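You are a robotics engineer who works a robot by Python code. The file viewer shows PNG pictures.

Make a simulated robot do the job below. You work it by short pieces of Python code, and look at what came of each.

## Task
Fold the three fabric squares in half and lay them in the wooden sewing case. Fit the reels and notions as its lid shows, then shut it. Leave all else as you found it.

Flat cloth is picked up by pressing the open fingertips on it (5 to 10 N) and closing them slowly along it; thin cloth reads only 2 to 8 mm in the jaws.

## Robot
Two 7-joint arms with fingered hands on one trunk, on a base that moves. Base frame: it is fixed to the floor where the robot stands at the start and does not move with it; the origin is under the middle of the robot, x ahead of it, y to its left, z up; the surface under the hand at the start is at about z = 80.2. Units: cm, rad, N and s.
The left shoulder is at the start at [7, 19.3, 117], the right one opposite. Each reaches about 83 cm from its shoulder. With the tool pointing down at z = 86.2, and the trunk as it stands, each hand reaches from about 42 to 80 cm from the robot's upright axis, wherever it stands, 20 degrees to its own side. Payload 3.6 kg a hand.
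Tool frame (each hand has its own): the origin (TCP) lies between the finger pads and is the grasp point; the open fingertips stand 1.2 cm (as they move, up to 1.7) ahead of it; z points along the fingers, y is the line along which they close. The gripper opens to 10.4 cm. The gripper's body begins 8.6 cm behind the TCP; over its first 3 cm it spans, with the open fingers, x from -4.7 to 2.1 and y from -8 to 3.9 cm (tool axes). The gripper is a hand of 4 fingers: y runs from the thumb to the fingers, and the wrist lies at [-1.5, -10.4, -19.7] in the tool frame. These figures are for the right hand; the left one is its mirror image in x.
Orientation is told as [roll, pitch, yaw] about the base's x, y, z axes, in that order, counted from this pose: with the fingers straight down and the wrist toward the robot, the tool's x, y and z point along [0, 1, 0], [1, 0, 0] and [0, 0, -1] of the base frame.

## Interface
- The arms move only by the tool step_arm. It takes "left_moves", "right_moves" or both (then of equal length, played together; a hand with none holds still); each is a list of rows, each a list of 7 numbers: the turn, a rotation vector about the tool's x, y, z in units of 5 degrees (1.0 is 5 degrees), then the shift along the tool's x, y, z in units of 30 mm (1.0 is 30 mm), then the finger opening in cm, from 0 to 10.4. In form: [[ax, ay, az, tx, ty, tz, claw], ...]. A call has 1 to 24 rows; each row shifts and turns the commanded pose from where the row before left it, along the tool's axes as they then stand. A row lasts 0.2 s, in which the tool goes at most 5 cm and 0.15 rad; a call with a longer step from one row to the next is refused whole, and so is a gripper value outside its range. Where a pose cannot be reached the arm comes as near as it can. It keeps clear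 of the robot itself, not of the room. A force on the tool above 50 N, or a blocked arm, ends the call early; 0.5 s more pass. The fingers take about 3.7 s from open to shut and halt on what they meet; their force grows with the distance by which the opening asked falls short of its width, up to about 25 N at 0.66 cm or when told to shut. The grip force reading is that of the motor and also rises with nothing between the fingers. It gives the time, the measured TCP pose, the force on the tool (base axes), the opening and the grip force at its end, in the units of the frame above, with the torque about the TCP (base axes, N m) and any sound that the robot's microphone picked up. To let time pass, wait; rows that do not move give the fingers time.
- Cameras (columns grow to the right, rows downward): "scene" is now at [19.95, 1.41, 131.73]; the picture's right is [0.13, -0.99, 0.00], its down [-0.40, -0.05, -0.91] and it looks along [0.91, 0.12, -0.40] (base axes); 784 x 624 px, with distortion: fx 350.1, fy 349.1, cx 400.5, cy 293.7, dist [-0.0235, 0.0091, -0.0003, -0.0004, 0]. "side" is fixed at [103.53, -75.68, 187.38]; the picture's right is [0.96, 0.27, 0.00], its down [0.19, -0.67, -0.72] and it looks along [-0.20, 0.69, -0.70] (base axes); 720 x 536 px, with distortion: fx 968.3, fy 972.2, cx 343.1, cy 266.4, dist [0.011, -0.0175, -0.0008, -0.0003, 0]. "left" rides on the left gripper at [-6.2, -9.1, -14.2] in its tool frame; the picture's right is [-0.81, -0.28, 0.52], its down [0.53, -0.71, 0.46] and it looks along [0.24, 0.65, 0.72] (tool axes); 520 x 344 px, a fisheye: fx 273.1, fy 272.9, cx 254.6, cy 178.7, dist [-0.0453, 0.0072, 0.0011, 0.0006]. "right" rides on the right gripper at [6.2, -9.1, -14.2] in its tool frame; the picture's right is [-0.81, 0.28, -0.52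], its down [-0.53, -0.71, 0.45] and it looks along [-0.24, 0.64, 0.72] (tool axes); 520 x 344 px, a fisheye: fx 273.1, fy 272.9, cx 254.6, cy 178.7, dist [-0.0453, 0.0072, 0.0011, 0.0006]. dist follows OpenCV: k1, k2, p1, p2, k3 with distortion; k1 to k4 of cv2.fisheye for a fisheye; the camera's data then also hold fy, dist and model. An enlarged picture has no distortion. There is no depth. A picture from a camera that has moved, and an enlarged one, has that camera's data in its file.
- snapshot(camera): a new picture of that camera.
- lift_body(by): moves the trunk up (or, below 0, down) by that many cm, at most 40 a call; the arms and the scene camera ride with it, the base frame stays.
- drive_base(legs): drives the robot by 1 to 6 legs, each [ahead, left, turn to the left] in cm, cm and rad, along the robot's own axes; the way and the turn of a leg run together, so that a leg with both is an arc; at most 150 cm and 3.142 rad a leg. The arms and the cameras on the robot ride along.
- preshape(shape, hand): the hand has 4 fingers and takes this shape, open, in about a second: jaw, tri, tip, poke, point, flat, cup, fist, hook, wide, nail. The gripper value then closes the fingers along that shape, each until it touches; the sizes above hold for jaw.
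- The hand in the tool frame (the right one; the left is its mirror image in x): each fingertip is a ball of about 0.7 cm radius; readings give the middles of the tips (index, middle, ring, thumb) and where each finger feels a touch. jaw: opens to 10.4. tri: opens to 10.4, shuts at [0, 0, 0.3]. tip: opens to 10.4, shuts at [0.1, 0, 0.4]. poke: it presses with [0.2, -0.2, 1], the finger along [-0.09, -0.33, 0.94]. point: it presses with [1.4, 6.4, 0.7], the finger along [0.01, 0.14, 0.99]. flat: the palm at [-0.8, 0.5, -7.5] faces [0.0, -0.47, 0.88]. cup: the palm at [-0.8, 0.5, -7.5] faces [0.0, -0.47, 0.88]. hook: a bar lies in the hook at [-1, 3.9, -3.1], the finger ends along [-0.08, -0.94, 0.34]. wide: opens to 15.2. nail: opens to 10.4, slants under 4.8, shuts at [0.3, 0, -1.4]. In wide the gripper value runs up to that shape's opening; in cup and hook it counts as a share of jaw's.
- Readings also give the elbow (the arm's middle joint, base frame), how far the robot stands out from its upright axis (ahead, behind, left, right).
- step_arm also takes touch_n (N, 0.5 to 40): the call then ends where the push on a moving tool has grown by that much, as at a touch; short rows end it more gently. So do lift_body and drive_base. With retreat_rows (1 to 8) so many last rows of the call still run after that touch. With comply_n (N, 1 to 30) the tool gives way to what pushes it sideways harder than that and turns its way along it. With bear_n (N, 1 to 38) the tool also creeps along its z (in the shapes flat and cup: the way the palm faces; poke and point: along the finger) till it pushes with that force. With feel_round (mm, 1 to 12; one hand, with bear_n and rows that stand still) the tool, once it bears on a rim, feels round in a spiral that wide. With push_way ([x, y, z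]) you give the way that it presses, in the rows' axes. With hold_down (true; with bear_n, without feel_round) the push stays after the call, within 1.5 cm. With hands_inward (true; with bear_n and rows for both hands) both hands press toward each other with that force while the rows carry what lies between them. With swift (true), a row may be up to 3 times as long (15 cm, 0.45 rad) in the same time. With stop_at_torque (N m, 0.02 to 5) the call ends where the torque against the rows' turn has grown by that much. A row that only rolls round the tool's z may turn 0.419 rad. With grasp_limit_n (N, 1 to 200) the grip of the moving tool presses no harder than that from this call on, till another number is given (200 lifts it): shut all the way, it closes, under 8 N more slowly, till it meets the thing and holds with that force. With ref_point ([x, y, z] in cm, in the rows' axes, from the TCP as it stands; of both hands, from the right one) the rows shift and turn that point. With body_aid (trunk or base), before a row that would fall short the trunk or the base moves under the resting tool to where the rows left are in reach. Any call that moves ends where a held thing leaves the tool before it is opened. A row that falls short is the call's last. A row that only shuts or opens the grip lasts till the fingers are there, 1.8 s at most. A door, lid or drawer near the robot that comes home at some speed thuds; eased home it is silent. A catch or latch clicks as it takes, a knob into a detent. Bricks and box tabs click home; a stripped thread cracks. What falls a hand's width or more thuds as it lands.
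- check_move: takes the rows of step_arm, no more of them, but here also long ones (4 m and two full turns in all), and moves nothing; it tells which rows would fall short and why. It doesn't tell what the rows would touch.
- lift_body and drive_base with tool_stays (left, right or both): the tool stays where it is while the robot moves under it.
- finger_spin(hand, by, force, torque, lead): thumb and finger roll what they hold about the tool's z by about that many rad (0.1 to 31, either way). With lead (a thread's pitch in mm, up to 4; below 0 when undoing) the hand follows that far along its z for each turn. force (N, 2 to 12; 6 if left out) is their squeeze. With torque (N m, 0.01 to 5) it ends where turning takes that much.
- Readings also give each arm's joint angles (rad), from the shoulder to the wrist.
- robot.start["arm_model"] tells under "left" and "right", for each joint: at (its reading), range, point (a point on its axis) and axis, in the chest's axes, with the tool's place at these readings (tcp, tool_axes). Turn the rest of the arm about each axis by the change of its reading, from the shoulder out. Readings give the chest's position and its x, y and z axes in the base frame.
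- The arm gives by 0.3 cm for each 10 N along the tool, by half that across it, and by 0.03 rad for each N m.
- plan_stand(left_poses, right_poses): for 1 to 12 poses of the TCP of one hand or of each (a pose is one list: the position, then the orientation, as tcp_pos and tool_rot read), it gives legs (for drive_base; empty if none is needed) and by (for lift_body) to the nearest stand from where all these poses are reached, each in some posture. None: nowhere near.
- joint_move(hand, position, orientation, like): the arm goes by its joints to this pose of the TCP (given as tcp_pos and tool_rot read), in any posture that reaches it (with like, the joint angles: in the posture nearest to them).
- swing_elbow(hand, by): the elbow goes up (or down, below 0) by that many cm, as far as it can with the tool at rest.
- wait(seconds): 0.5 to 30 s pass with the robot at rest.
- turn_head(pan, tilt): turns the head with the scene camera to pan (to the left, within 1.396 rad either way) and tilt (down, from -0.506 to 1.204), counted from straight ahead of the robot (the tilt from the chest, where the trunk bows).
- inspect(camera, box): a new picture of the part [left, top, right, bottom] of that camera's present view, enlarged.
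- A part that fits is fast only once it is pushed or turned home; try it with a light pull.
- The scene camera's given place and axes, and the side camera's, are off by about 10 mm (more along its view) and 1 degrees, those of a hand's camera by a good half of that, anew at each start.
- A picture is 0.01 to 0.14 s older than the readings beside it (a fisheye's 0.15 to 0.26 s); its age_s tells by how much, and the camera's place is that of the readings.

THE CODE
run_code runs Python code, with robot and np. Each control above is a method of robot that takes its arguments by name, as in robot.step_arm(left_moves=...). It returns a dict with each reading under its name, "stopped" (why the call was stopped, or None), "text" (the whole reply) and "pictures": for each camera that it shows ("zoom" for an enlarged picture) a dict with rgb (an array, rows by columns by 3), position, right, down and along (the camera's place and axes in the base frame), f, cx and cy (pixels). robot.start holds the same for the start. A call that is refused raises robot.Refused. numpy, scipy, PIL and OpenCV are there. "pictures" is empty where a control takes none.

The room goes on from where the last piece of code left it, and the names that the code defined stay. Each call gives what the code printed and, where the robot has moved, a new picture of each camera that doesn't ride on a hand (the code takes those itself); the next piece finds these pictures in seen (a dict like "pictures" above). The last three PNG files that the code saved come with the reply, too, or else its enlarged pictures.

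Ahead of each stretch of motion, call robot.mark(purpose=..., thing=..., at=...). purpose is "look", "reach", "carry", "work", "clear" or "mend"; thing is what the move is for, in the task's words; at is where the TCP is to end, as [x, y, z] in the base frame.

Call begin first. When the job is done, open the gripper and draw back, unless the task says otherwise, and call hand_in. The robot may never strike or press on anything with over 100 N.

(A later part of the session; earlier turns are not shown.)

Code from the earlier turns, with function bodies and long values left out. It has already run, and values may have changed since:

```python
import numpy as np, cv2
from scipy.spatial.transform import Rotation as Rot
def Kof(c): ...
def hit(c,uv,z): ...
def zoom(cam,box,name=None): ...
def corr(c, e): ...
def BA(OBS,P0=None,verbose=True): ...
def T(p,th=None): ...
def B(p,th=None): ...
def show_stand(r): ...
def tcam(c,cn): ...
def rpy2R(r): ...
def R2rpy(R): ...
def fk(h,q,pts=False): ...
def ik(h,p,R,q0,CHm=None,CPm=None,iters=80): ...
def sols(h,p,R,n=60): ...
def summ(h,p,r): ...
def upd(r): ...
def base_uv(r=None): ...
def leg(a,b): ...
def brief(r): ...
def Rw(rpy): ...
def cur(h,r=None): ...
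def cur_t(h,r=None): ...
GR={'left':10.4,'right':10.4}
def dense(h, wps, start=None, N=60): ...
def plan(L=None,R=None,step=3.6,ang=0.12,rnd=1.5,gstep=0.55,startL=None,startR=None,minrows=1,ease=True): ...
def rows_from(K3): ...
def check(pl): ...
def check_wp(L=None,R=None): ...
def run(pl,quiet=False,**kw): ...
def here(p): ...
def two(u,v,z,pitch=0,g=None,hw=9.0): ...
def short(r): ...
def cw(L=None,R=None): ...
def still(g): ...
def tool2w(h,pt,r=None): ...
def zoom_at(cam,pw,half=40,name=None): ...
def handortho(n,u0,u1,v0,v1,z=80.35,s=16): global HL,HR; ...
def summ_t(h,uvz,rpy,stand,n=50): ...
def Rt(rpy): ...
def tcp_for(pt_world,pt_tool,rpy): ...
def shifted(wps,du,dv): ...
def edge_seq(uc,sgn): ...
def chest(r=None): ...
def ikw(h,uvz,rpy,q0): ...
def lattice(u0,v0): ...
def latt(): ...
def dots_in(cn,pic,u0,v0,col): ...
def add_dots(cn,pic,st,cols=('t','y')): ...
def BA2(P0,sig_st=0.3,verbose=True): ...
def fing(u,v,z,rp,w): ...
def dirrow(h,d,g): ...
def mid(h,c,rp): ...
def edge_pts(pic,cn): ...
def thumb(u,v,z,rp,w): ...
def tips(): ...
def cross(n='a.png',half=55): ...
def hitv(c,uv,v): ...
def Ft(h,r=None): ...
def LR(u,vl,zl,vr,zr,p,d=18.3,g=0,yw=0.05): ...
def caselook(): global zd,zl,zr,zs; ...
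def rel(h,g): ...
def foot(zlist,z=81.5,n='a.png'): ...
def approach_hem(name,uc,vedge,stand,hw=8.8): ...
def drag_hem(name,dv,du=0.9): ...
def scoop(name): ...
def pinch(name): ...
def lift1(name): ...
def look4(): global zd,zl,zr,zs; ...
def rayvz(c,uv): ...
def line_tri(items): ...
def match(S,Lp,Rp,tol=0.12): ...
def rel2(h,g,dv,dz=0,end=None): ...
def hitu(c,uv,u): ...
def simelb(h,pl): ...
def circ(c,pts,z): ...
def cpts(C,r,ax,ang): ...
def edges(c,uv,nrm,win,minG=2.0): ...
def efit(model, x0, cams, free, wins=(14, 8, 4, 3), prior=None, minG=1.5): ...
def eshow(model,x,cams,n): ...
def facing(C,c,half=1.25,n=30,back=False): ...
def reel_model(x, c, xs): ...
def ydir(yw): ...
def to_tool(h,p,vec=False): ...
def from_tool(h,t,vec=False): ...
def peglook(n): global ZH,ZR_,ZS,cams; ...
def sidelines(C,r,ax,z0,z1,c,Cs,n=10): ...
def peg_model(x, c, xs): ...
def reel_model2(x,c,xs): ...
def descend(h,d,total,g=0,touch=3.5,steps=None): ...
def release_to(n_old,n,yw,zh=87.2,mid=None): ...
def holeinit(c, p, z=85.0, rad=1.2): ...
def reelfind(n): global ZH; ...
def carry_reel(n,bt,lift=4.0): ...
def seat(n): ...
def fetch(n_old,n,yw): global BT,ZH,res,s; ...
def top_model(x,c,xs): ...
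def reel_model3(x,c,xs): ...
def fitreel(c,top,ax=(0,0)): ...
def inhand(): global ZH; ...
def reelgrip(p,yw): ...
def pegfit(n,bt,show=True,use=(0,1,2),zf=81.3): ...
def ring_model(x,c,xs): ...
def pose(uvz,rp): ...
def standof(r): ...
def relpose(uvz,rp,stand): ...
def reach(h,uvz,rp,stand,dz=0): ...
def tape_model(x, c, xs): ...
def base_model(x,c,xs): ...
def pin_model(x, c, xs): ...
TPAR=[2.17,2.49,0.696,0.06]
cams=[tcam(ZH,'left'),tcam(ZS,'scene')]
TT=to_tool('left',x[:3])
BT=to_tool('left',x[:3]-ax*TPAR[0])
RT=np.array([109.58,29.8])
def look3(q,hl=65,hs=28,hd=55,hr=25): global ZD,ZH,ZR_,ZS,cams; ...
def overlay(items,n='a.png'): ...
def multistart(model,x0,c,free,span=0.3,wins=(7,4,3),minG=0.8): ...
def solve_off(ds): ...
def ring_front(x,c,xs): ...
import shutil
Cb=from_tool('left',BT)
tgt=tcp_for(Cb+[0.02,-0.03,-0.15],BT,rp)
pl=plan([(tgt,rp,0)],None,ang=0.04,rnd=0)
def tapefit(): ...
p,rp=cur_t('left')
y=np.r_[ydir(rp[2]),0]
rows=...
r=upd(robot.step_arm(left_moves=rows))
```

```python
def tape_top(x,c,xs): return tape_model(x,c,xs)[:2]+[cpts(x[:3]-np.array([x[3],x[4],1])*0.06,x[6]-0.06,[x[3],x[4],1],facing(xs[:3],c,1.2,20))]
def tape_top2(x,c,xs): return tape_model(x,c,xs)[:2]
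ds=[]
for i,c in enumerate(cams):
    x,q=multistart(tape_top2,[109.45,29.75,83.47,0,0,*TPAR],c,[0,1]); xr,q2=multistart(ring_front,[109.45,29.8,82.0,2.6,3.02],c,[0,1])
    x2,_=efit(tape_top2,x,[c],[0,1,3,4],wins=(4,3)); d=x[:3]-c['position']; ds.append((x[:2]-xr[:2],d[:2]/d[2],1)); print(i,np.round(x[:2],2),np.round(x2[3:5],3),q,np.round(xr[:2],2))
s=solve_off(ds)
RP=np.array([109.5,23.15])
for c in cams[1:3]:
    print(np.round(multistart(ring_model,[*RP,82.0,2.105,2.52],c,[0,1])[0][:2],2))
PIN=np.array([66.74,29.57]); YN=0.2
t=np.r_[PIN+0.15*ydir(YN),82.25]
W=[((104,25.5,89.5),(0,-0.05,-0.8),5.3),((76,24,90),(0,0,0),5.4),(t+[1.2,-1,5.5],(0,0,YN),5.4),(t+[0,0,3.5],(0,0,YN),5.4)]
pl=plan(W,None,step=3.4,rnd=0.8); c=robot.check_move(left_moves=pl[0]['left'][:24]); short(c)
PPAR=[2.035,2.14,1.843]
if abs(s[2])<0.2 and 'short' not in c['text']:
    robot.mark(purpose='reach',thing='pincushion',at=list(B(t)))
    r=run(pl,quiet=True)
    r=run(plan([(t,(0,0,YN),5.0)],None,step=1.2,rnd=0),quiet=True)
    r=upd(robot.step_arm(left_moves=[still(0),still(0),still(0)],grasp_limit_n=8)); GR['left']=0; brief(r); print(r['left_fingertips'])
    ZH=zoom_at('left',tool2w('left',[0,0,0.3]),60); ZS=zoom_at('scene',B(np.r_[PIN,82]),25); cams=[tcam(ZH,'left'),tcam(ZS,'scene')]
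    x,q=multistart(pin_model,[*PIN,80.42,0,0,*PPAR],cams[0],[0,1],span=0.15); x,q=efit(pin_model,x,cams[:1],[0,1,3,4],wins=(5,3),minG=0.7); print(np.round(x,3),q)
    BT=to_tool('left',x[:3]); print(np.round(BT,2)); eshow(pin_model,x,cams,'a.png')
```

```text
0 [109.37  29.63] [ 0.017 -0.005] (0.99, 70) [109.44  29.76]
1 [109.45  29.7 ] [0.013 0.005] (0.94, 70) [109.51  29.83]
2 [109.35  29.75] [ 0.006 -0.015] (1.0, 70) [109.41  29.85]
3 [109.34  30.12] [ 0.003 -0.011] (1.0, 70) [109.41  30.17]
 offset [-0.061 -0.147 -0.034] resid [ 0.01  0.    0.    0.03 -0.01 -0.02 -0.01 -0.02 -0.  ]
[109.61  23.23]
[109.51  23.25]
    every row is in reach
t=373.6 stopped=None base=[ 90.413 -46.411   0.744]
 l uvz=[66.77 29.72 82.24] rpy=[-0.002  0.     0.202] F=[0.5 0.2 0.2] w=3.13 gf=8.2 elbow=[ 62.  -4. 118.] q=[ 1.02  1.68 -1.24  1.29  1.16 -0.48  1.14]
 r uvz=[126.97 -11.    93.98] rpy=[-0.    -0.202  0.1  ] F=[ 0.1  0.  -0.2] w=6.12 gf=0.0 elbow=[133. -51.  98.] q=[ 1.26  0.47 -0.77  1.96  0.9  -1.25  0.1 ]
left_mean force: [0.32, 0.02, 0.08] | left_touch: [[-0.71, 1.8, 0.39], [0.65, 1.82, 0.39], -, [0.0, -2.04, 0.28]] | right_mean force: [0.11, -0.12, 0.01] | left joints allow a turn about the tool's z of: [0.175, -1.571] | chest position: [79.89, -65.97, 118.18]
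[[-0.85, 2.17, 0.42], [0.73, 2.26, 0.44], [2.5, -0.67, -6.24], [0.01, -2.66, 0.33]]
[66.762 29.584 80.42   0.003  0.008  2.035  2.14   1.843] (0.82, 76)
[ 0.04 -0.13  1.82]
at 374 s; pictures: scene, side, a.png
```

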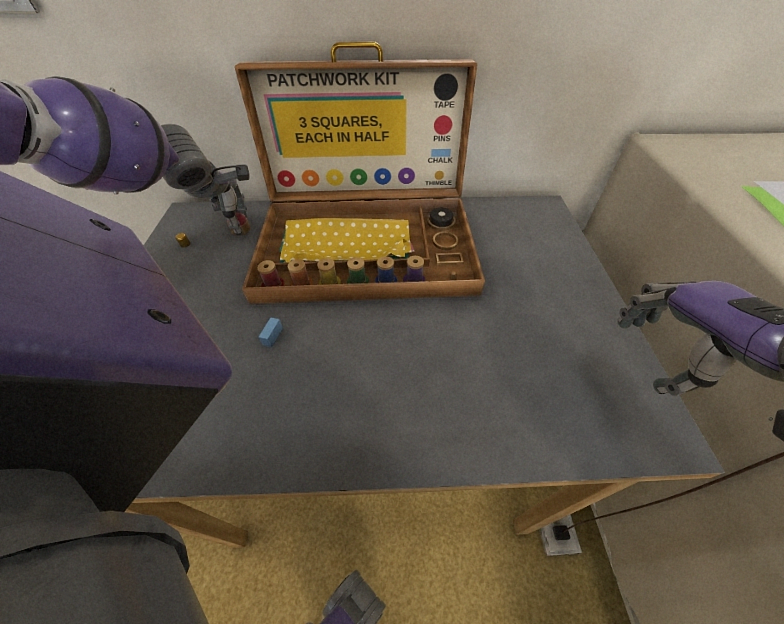

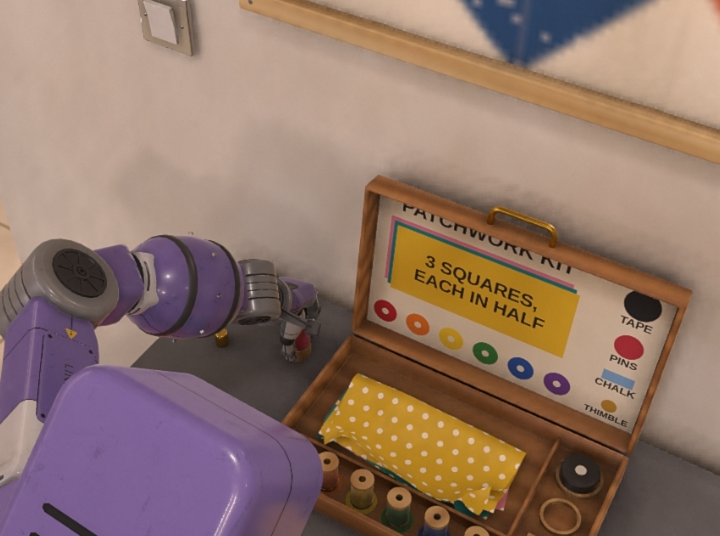

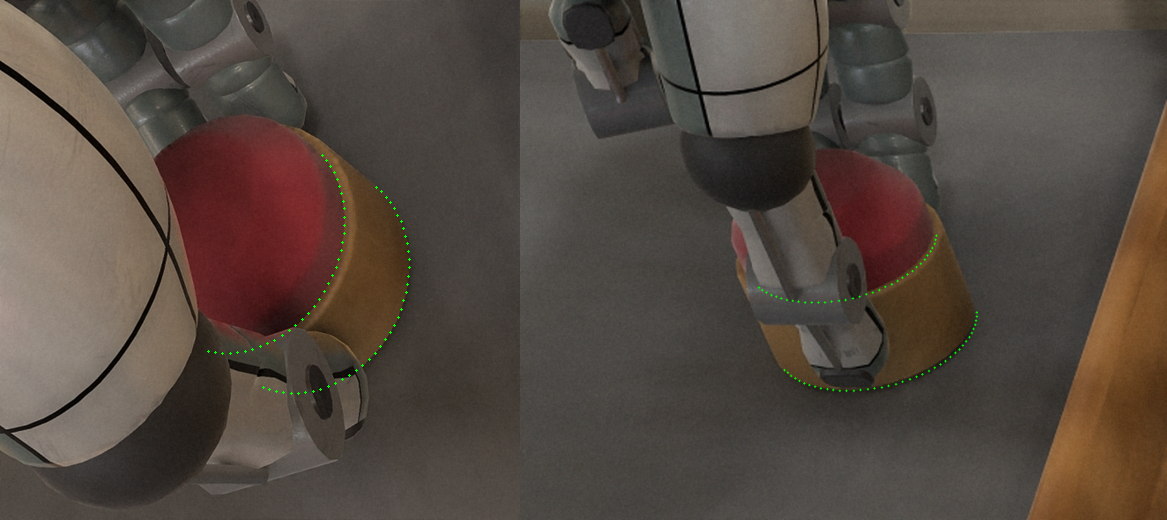

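```python
RP=np.array([109.54,23.17]); YR=-0.45
tgt=tcp_for(np.r_[RP,82.55],BT,(0,0,YR)); p,rp=cur_t('left')
robot.mark(purpose='carry',thing='pincushion',at=list(B(tgt-[0,0,1.2])))
W=[(p+[0,0,4.5],None,0),((68.5,28,89.3),(0,0,0.17),0),((78,24,90),(0,0,0),0),((100,23,89.5),(0,0,-0.35),0),(tgt+[-1.0,0,3.8],(0,0,YR),0),(tgt+[0,0,2.0],(0,0,YR),0),(tgt,(0,0,YR),0)]
pl=plan(W,None,step=3.2,rnd=0.6); pl[0]['left']+=[still(0)]*2; print(len(pl[0]['left']))
c=robot.check_move(left_moves=pl[0]['left'][:24]); short(c)
def pinfit():
    Cb=from_tool('left',BT); ds=[]; it=[]
    for i,c in enumerate(cams):
        x,q=multistart(pin_model,[*Cb,0,0,*PPAR],c,[0,1],span=0.25); x,q=efit(pin_model,x,[c],[0,1,3,4],wins=(4,3),minG=0.7,prior=lambda z:z[3:5]*40)
        xr,q2=multistart(ring_front,[*RP,82.0,2.105,2.52],c,[0,1],span=0.25)
        bot=x[:3]; d=bot-c['position']; sl=d[:2]/d[2]
        print(i,'pin',np.round(bot,2),'tilt',np.round(x[3:5],3),q,'ring',np.round(xr[:2],2),q2,'delta',np.round(bot[:2]-xr[:2],2),'slope',np.round(sl,2))
        ds.append((bot[:2]-xr[:2],sl,[1,1,1,0.5][i])); it.append((c,pin_model(x,c,x)+ring_front(xr,c,xr)))
    overlay(it); return solve_off(ds)
if 'short' not in c['text']:
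    r=run(pl); look3(np.r_[RP,83]); s=pinfit()
```

```text
21
    every row is in reach
t=377.9 stopped=None base=[ 90.413 -46.411   0.744]
 l uvz=[109.67  23.3   84.28] rpy=[ 0.003 -0.005 -0.445] F=[ 0.7 -0.1 -0.1] w=3.13 gf=7.7 elbow=[ 78.   1. 106.] q=[ 1.35  0.96 -0.93  1.44  0.71 -1.09  0.87]
 r uvz=[126.97 -11.    93.98] rpy=[-0.    -0.202  0.1  ] F=[ 0.2  0.1 -0.1] w=6.12 gf=0.0 elbow=[133. -51.  98.] q=[ 1.26  0.47 -0.77  1.96  0.9  -1.25  0.1 ]
left_mean force: [0.38, -0.23, -0.36] | left_touch: [[-0.73, 1.86, 0.47], [0.74, 1.81, 0.38], -, [-0.08, -2.01, 0.33]] | right_mean force: [-0.03, -0.16, -0.1] | left joints allow a turn about the tool's z of: [1.396, -1.571] | chest position: [79.89, -65.97, 118.21]
0 pin [109.59  23.22  82.46] tilt [ 0.008 -0.033] (0.84, 76) ring [109.7   23.22] (0.83, 84) delta [-0.12  0.01] slope [ 0.1  -0.64]
1 pin [109.55  23.26  82.46] tilt [-0.009 -0.003] (0.83, 78) ring [109.6   23.27] (1.0, 88) delta [-0.05 -0.01] slope [-0.25 -1.19]
2 pin [109.67  22.85  82.46] tilt [-0.067 -0.015] (0.81, 73) ring [109.5   23.25] (0.85, 88) delta [ 0.17 -0.41] slope [ 0.09 -0.66]
3 pin [109.4   23.53  82.46] tilt [-0.012  0.007] (0.94, 77) ring [109.52  23.53] (0.99, 88) delta [-0.12 -0.  ] slope [ 0.53 -1.94]
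 offset [-0.008 -0.271 -0.158] resid [ 0.09 -0.17  0.09 -0.08 -0.19  0.24  0.01  0.02 -0.02]
at 378 s; pictures: scene, side, a.png
```

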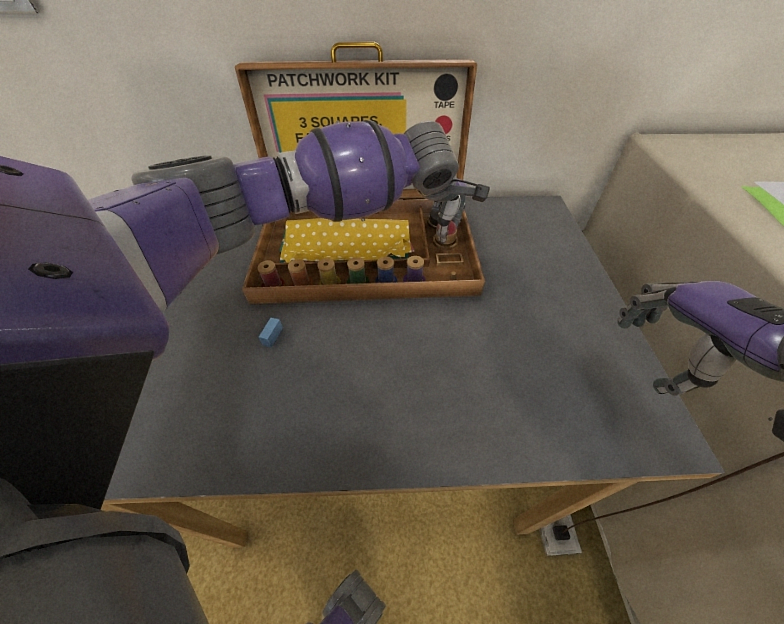

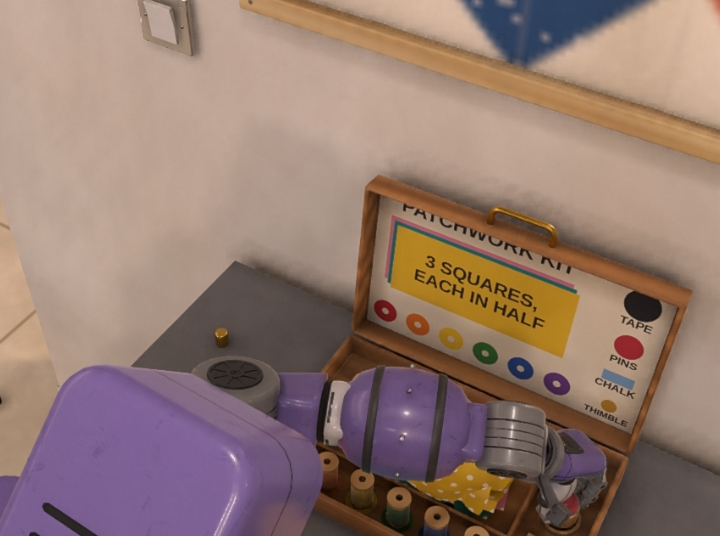

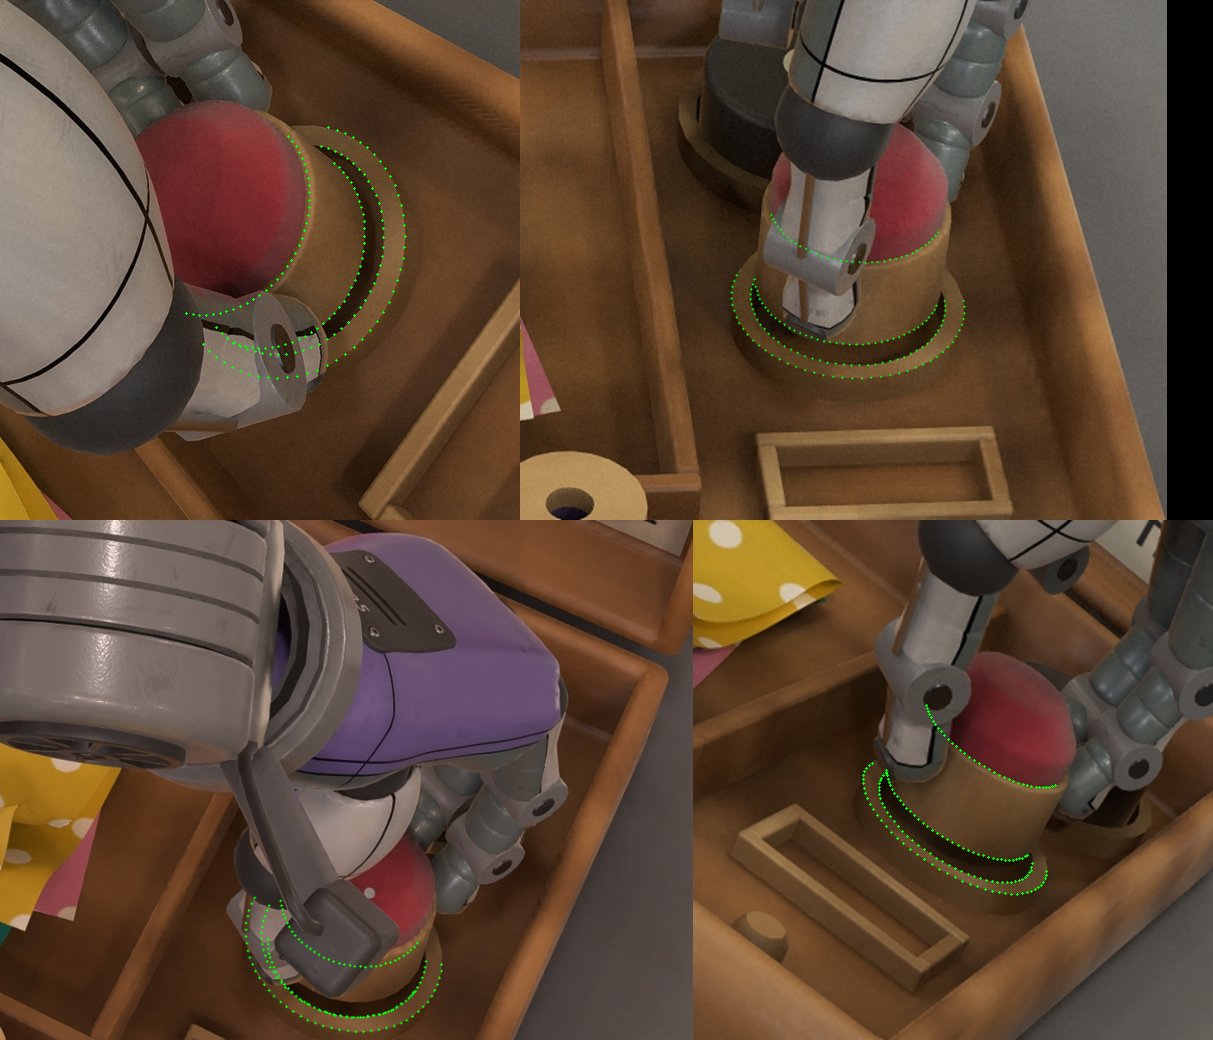

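```python
rows=[dirrow('left',d,0) for d in([0.09,0,-0.12],[0,0,-0.25],[0,0,-0.3],[0,0,-0.3],[0,0,-0.18])]+[still(0)]*2
r=upd(robot.step_arm(left_moves=rows,touch_n=3)); brief(r); print(np.round(from_tool('left',BT),2)); look3(np.r_[RP,83])
FS=zoom_at('scene',B([109.6,16.5,82]),28,'b.png'); CS=zoom_at('scene',B([79.2,1.6,81.5]),21,'c.png')
```

```text
t=379.5 stopped=None base=[ 90.413 -46.411   0.744]
 l uvz=[109.69  23.36  83.2 ] rpy=[ 0.003 -0.005 -0.445] F=[0.1 0.1 0.9] w=3.13 gf=8.1 elbow=[ 78.   1. 105.] q=[ 1.33  0.95 -0.93  1.42  0.69 -1.06  0.87]
 r uvz=[126.97 -11.01  93.98] rpy=[-0.    -0.202  0.1  ] F=[-0.  -0.2 -0.2] w=6.12 gf=0.1 elbow=[133. -51.  98.] q=[ 1.26  0.47 -0.77  1.96  0.9  -1.25  0.1 ]
left_mean force: [0.12, -0.09, 0.52] | left_touch: [[-0.69, 1.84, 0.39], [0.67, 1.8, 0.38], -, [0.05, -1.96, 0.27]] | right_mean force: [0.06, -0.16, -0.1] | left joints allow a turn about the tool's z of: [1.396, -1.571] | chest position: [79.87, -65.98, 118.21]
[109.6   23.27  81.38]
at 380 s; pictures: scene, side, a.png, b.png, c.png
```

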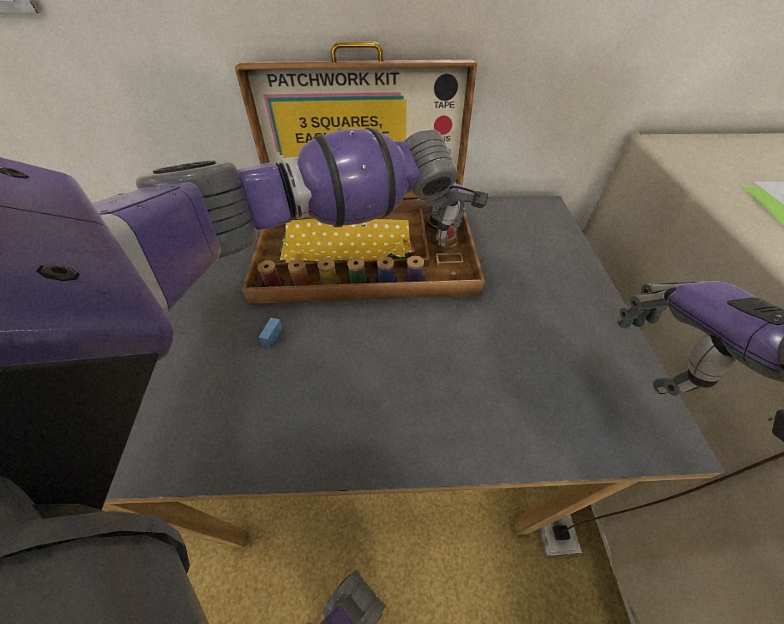

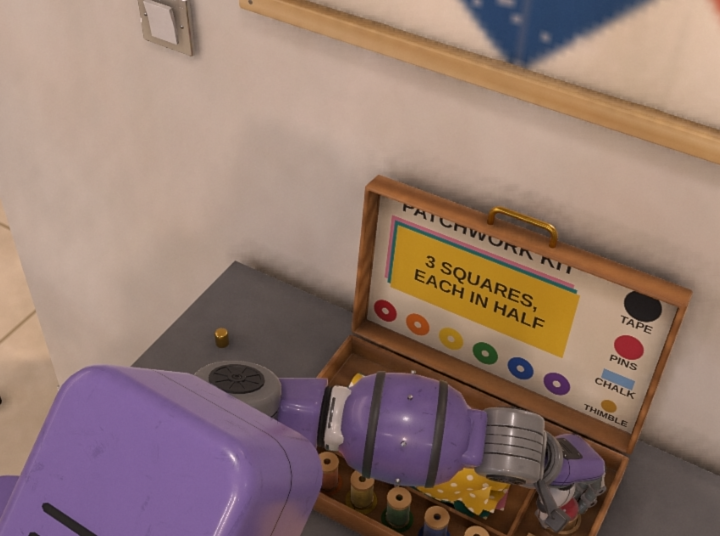

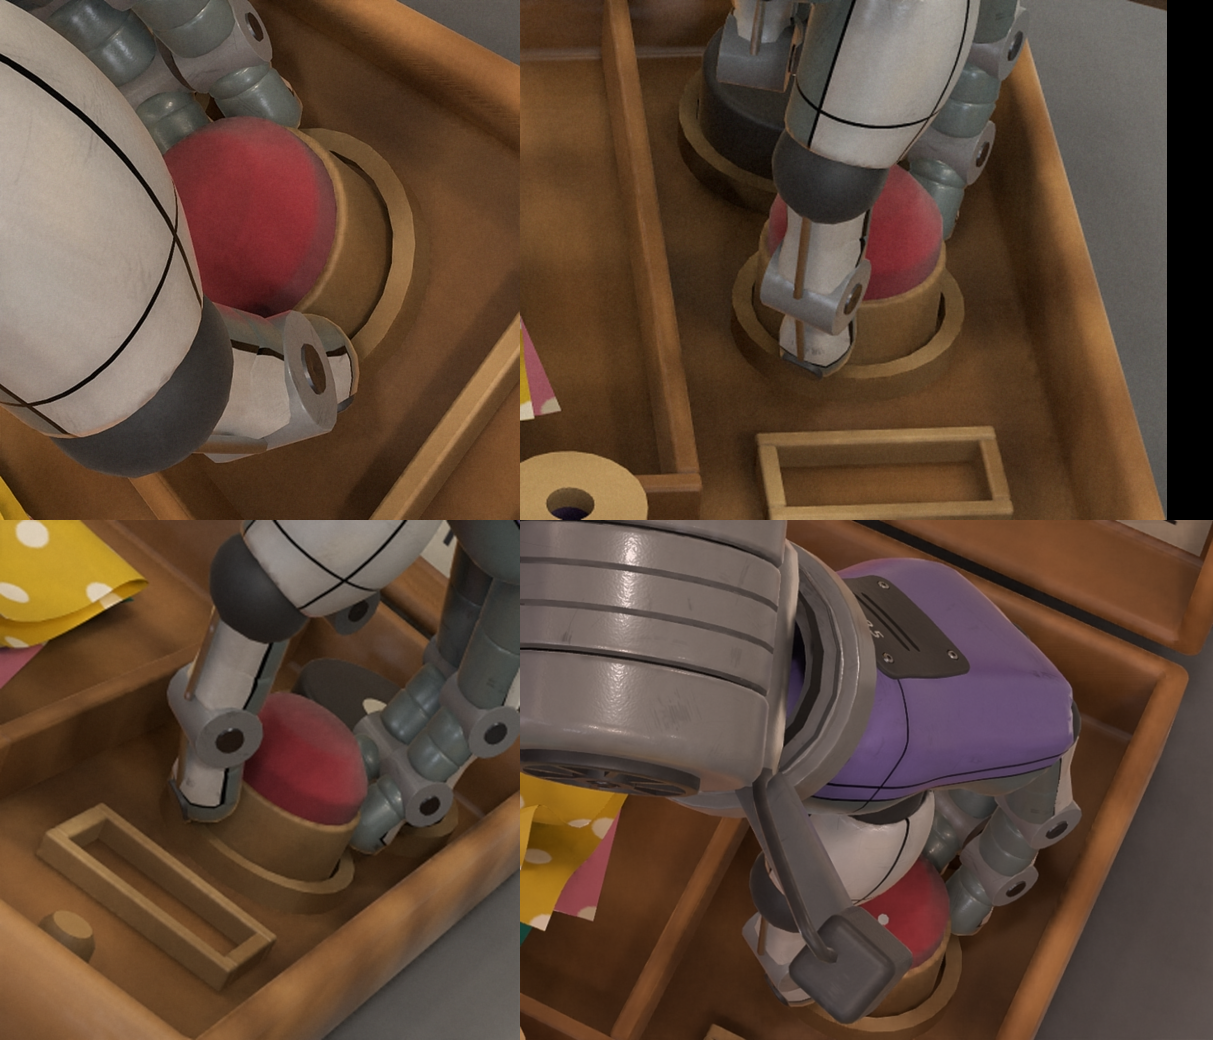

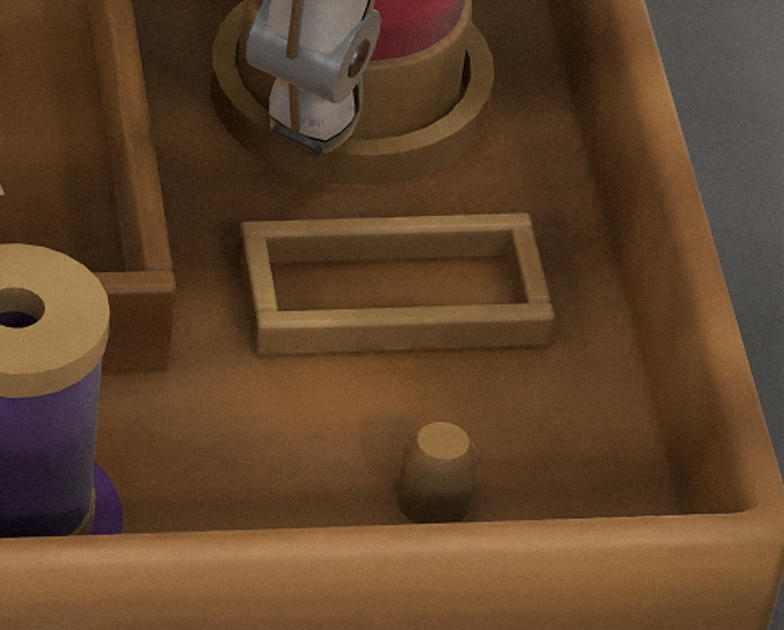

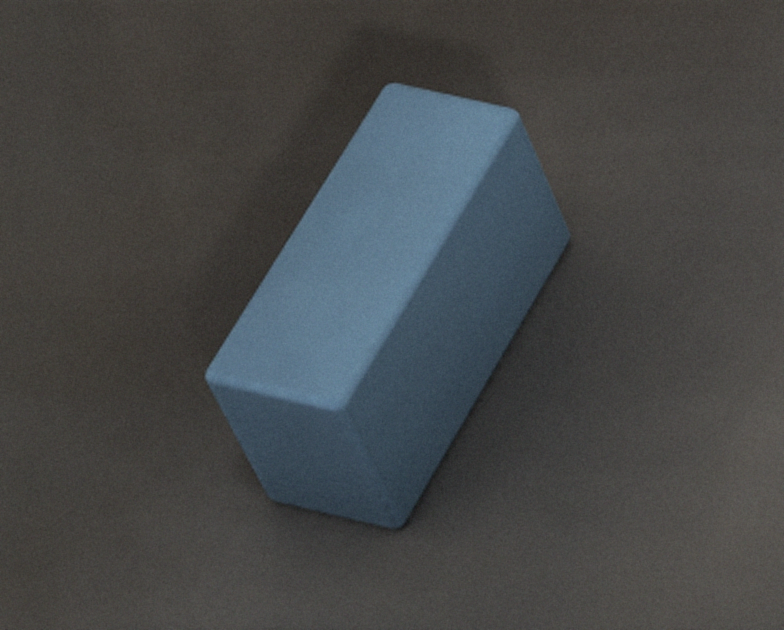

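```python
def seg(a,b,n=12,m=0.12): return a+np.linspace(m,1-m,n)[:,None]*(b-a)
def box_model(x,c,xs):
    # bottom centre, yaw of the long side, tilt(2), L, W, H
    def corners(x):
        R=Rot.from_rotvec([-x[5],x[4],0]).as_matrix()@Rot.from_rotvec([0,0,x[3]]).as_matrix()
        return {(i,j,k):x[:3]+R@[i*x[6]/2,j*x[7]/2,k*x[8]] for i in(-1,1) for j in(-1,1) for k in(0,1)},R
    K,_=corners(x); Ks,R=corners(xs); d=R.T@(c['position']-xs[:3]); si=1 if d[0]>0 else -1; sj=1 if d[1]>0 else -1
    vi=abs(d[0])>xs[6]/2; vj=abs(d[1])>xs[7]/2; out=[]
    out+=[seg(K[-1,-sj,1],K[1,-sj,1],18),seg(K[-si,-1,1],K[-si,1,1],8)]
    out+=[seg(K[-1,sj,0],K[1,sj,0],18)] if vj else [seg(K[-1,sj,1],K[1,sj,1],18)]
    out+=[seg(K[si,-1,0],K[si,1,0],8)] if vi else [seg(K[si,-1,1],K[si,1,1],8)]
    if vi and vj: out+=[seg(K[si,-sj,0],K[si,-sj,1]),seg(K[-si,sj,0],K[-si,sj,1])]
    elif vj: out+=[seg(K[1,sj,0],K[1,sj,1]),seg(K[-1,sj,0],K[-1,sj,1])]
    return out
def frame_model(x,c,xs):
    # top centre, yaw, inner L, inner W, wall
    R=Rot.from_rotvec([0,0,x[3]]).as_matrix(); out=[]
    for a,b_ in((x[4]/2,x[5]/2),(x[4]/2+x[6],x[5]/2+x[6])):
        P_=[x[:3]+R@[i*a,j*b_,0] for i,j in((-1,-1),(1,-1),(1,1),(-1,1))]
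        out+=[seg(P_[k],P_[(k+1)%4],[16,8][k%2]) for k in range(4)]
    return out
c=tcam(CS,'scene'); xc,q=multistart(box_model,[79.2,1.6,80.42,np.radians(73.5),0,0,3.9,1.55,2.5],c,[0,1,3]); xc,q=efit(box_model,xc,[c],[0,1,3,6,7,8],wins=(7,4,3),minG=0.7); print(np.round(xc,3),np.degrees(xc[3]),q)
f=tcam(FS,'scene'); xf,q=multistart(frame_model,[109.65,17.9,82.0,0,4.3,1.86,0.4],f,[0,1,3]); xf,q=efit(frame_model,xf,[f],[0,1,3,4,5,6],wins=(5,3),minG=0.7); print(np.round(xf,3),q)
overlay([(c,box_model(xc,c,xc)),(f,frame_model(xf,f,xf))])
YC=xc[3]-np.pi; print(YC)
t=np.r_[xc[:2],82.4]
cw([((109,22,89),(0,0,-0.5),4),((85,8,90),(0,0,-1.5),3),(t+[0,0,4],(0,0,YC),3),(t,(0,0,YC),3),(t+[0,0,7],(0,0,YC),0),((95,8,90),(0,0,-0.9),0),((109.6,17.9,88),(0,0,0),0),((109.6,17.9,83),(0,0,0),0)],None)
```

```text
[79.14   1.866 80.42   1.287  0.     0.     3.931  1.525  2.525] 73.71991577188676 (0.88, 73)
[109.295  17.797  82.      0.016   4.221   1.831   0.408] (0.96, 96)
-1.8549373990774722
    every row is in reach
at 380 s; pictures: scene, side, a.png
```

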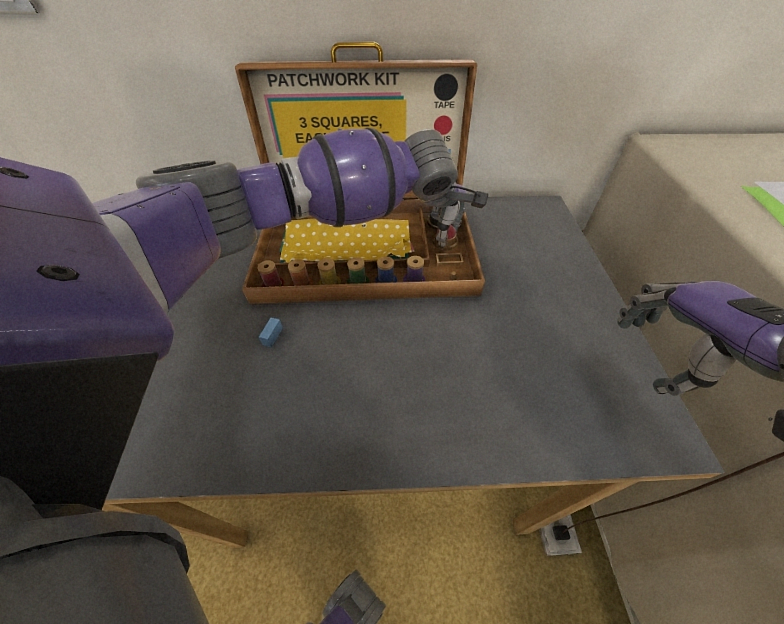

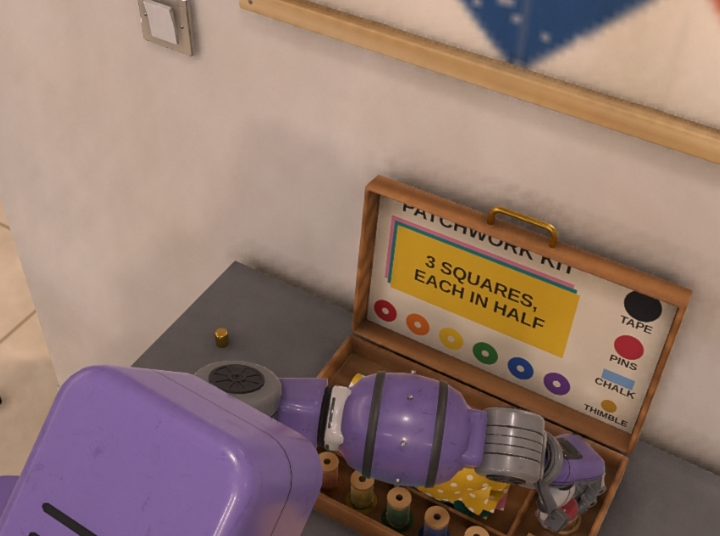

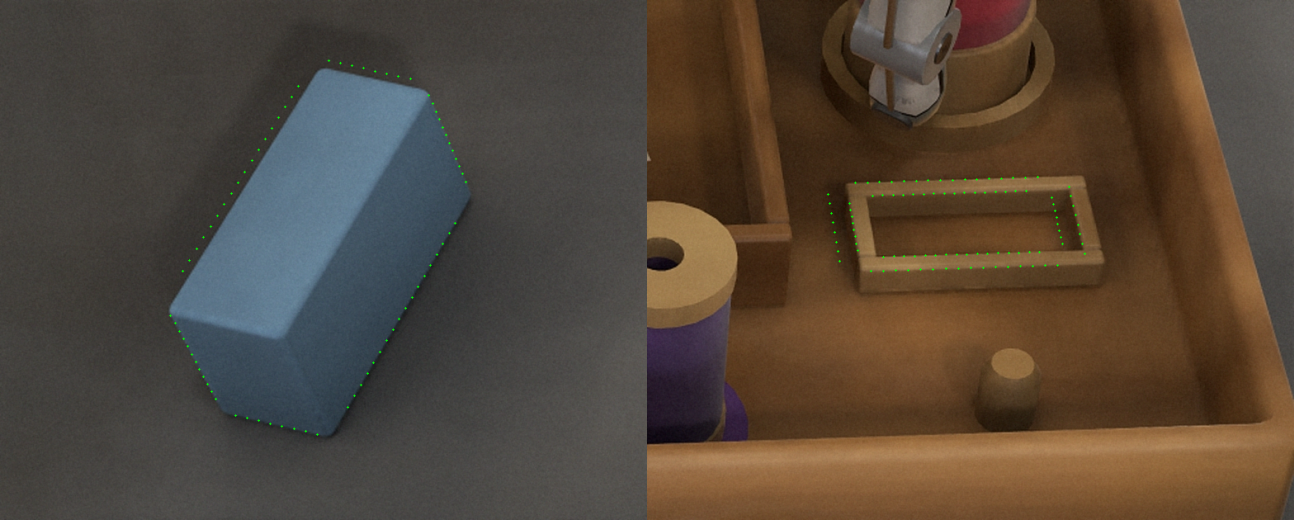

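```python
print(np.round(hit(c,[(273,503),(402,531),(572,240)],80.42),2))
for zt in(82.7,82.8,82.9): print(np.round(hit(c,[(204,378),(343,412),(521,110),(386,80)],zt),2).tolist())
xc,q=efit(box_model,[79.14,1.85,80.42,1.287,0,0,3.93,1.53,2.3],[c],[0,1,3,6,7,8],wins=(9,5,3),minG=0.7); print(np.round(xc,3),np.degrees(xc[3]),q)
pf=hit(f,[(266,238),(513,229),(529,303),(277,311)],82.0); print(np.round(pf,2))
xf,q=efit(frame_model,[*pf.mean(0),0.01,4.25,1.85,0.4],[f],[0,1,3,4,5,6],wins=(5,3),minG=0.7); print(np.round(xf,3),q)
print('post',circ(f,[(418,440),(444,422),(469,440),(444,459)],82.75),circ(f,[(399,497),(412,516),(436,522),(462,514),(475,492)],81.3))
overlay([(c,box_model(xc,c,xc)),(f,frame_model(xf,f,xf))])
```

```text
[[77.91  0.14 80.42]
 [79.35 -0.25 80.42]
 [80.45  3.48 80.42]]
[[77.85, 0.2, 82.7], [79.37, -0.27, 82.7], [80.45, 3.57, 82.7], [78.92, 4.02, 82.7]]
[[77.89, 0.13, 82.8], [79.41, -0.33, 82.8], [80.49, 3.49, 82.8], [78.96, 3.94, 82.8]]
[[77.94, 0.06, 82.9], [79.45, -0.4, 82.9], [80.53, 3.41, 82.9], [79.0, 3.86, 82.9]]
[79.139  1.866 80.42   1.286  0.     0.     3.93   1.528  2.333] 73.67018938072492 (1.0, 76)
[[107.56  18.66  82.  ]
 [111.82  18.76  82.  ]
 [111.83  16.92  82.  ]
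 [107.55  16.86  82.  ]]
[109.669  17.803  82.      0.016   4.226   1.838   0.398] (0.9, 96)
post (array([109.76,  13.01]), np.float64(0.83), np.float64(0.0)) (array([109.83,  13.21]), np.float64(1.26), np.float64(0.04))
at 380 s; pictures: a.png
```

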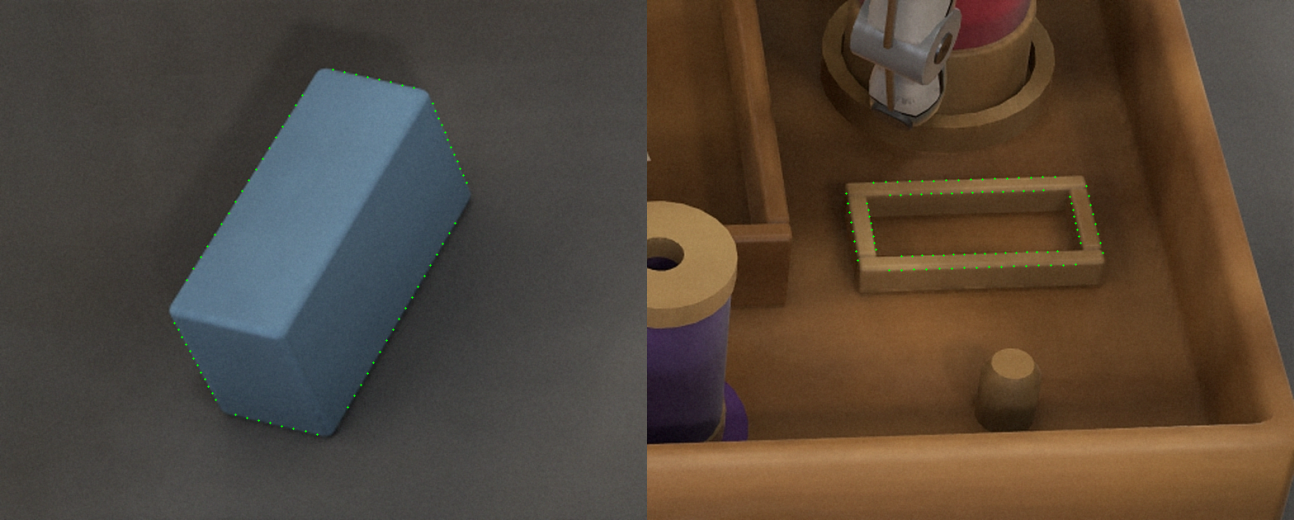

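```python
CH_=np.array([79.18,1.8]); YC=xc[3]-np.pi; CPAR=[3.93,1.53,2.34]
t=np.r_[CH_+0.12*ydir(YC),82.37]
p,rp=cur_t('left'); y=np.r_[ydir(rp[2]),0]
robot.mark(purpose='clear',thing='pincushion',at=list(B(p+[0,0,4])))
r=upd(robot.step_arm(left_moves=[dirrow('left',-y*0.07,3.55),dirrow('left',-y*0.08,3.95),still(4.05)])); GR['left']=4.05
robot.mark(purpose='reach',thing='chalk',at=list(B(t)))
W=[(p-y*0.15+[0,0,3.6],None,4.2),((106,20.5,89.2),(0,0,-0.6),4.0),((86,6,89.5),(0,0,-1.6),3.4),(t+[0.8,0.4,5],(0,0,YC),3.2),(t+[0,0,2.6],(0,0,YC),3.2)]
pl=plan(W,None,step=3.2,rnd=0.7); c=robot.check_move(left_moves=pl[0]['left'][:24]); short(c)
if 'short' not in c['text']:
    pl[0]['left']+=[still(3.2)]*2
    r=run(pl); print(r['left_fingertips'])
    ZH=zoom_at('left',B(np.r_[CH_,81.7]),50); c=tcam(ZH,'left')
    x,q=multistart(box_model,[*CH_,80.42,xc[3],0,0,*CPAR],c,[0,1,3],span=0.2); print(np.round(x,3),q); eshow(box_model,x,[c],'a.png'); z=zoom('scene',[405,195,495,300],'b.png')
```

```text
every row is in reach
t=384.7 stopped=None base=[ 90.413 -46.411   0.744]
 l uvz=[79.15  1.95 85.05] rpy=[-0.002  0.    -1.857] F=[ 0.1 -0.1  0. ] w=3.10 gf=0.1 elbow=[ 56. -12. 123.] q=[ 1.44  2.   -1.65  1.96  2.46 -0.76 -1.71]
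 r uvz=[126.98 -11.01  93.98] rpy=[-0.    -0.202  0.1  ] F=[ 0.1 -0.5 -0.2] w=6.12 gf=0.2 elbow=[133. -51.  98.] q=[ 1.26  0.47 -0.76  1.96  0.9  -1.25  0.1 ]
left_mean force: [0.07, -0.2, -0.21] | right_mean force: [0.0, -0.16, -0.08] | left joints allow a turn about the tool's z of: [2.618, -1.571] | chest position: [79.9, -65.97, 118.11]
[[-0.85, 2.21, 0.33], [0.78, 2.28, 0.34], [2.51, -0.74, -5.57], [-0.08, -2.54, 0.32]]
[78.907  1.787 80.42   1.285  0.     0.     3.93   1.53   2.34 ] (0.82, 76)
at 385 s; pictures: scene, side, a.png, b.png
```

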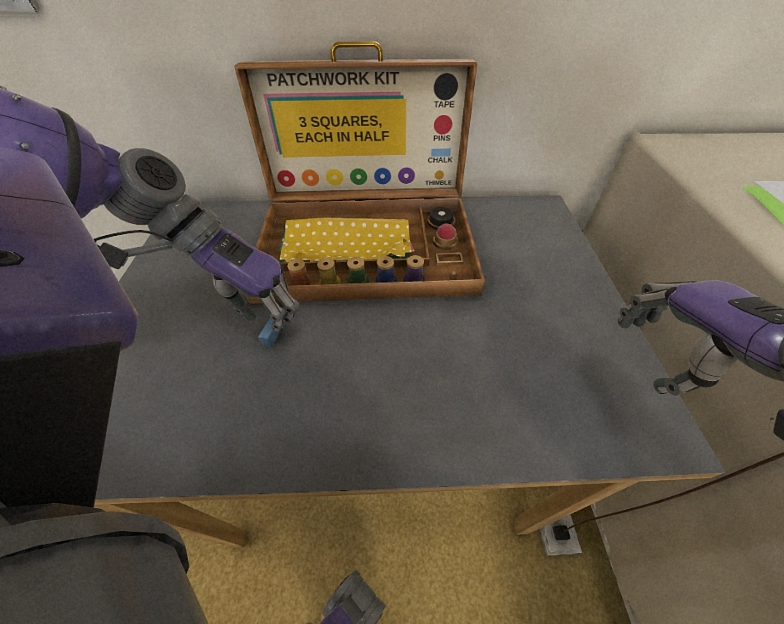

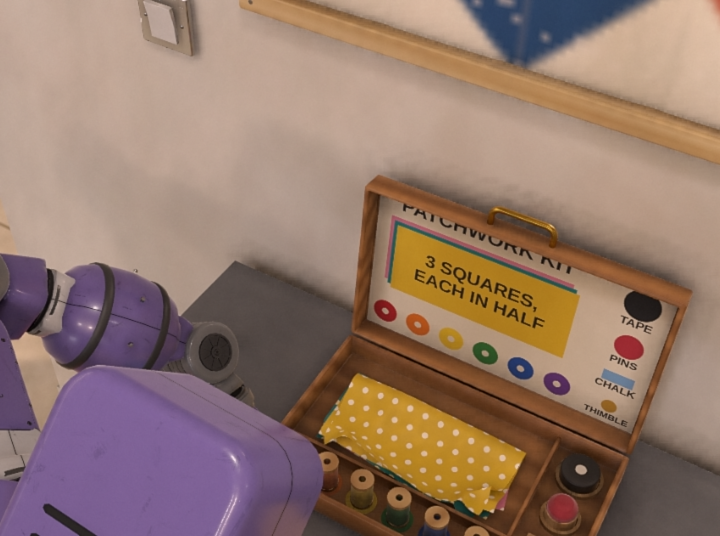

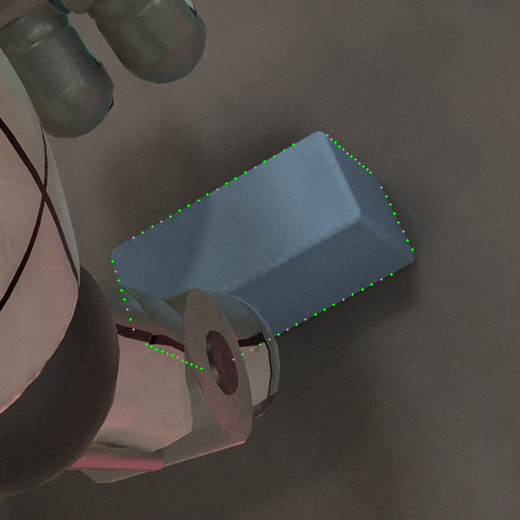

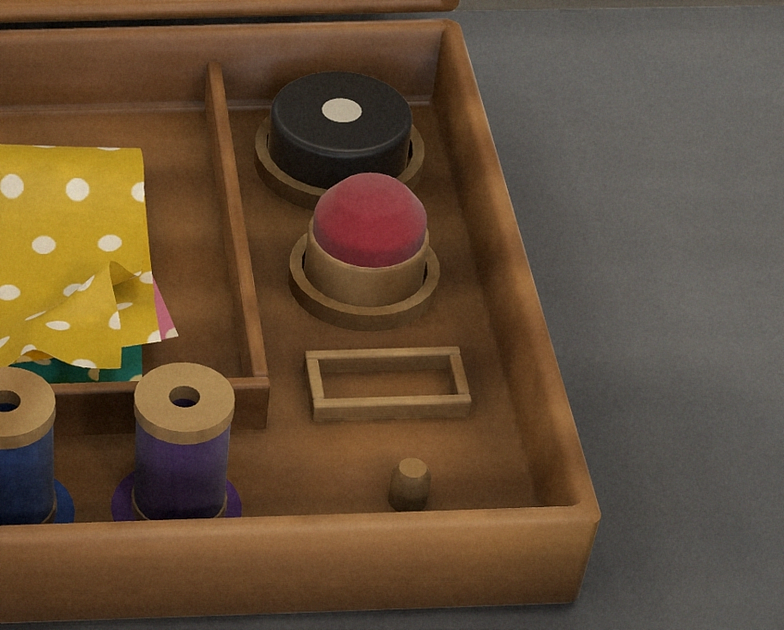

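```python
t=np.r_[x[:2]+0.14*ydir(YC),82.37]
r=run(plan([(t,(0,0,YC),2.7)],None,step=1.1,rnd=0),quiet=True)
r=upd(robot.step_arm(left_moves=[still(0),still(0),still(0)],grasp_limit_n=7)); GR['left']=0; brief(r); print(r['left_fingertips'])
ZH=zoom_at('left',tool2w('left',[0,0,0.7]),50); ZS=zoom_at('scene',B(np.r_[CH_,81.7]),25); cams=[tcam(ZH,'left'),tcam(ZS,'scene')]
x1,q=multistart(box_model,x,cams[0],[0,1,3],span=0.15); x1,q=efit(box_model,x1,cams[:1],[0,1,3,4,5],wins=(4,3),minG=0.7,prior=lambda z:z[4:6]*20); print(np.round(x1,3),q)
BT=to_tool('left',x1[:3]); DY=x1[3]-np.pi-cur_t('left')[1][2]; print(np.round(BT,2),DY); eshow(box_model,x1,cams,'a.png')
```

```text
t=387.6 stopped=None base=[ 90.413 -46.411   0.744]
 l uvz=[79.08  1.77 82.32] rpy=[-0.002  0.002 -1.857] F=[ 0.2 -0.3 -0.3] w=1.07 gf=7.3 elbow=[ 57. -11. 122.] q=[ 1.45  1.95 -1.73  1.92  2.48 -0.71 -1.77]
 r uvz=[126.96 -11.    93.98] rpy=[-0.    -0.202  0.1  ] F=[ 0.  -0.1  0. ] w=6.12 gf=0.0 elbow=[133. -51.  98.] q=[ 1.26  0.47 -0.76  1.96  0.9  -1.25  0.1 ]
left_mean force: [0.21, -0.25, -0.04] | left_touch: [[-0.91, 0.83, 0.39], [0.93, 0.85, 0.46], -, [-0.11, -0.81, 0.34]] | right_mean force: [-0.02, -0.15, -0.11] | left joints allow a turn about the tool's z of: [2.618, -1.396] | chest position: [79.9, -65.96, 118.11]
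[[-0.88, 1.26, 0.3], [0.9, 1.31, 0.43], [2.48, -0.64, -6.06], [-0.05, -1.38, 0.25]]
[78.915  1.789 80.42   1.233  0.005 -0.009  3.93   1.53   2.34 ] (0.81, 72)
[-0.02 -0.16  1.9 ] -0.051784159476378155
at 388 s; pictures: scene, side, a.png
```

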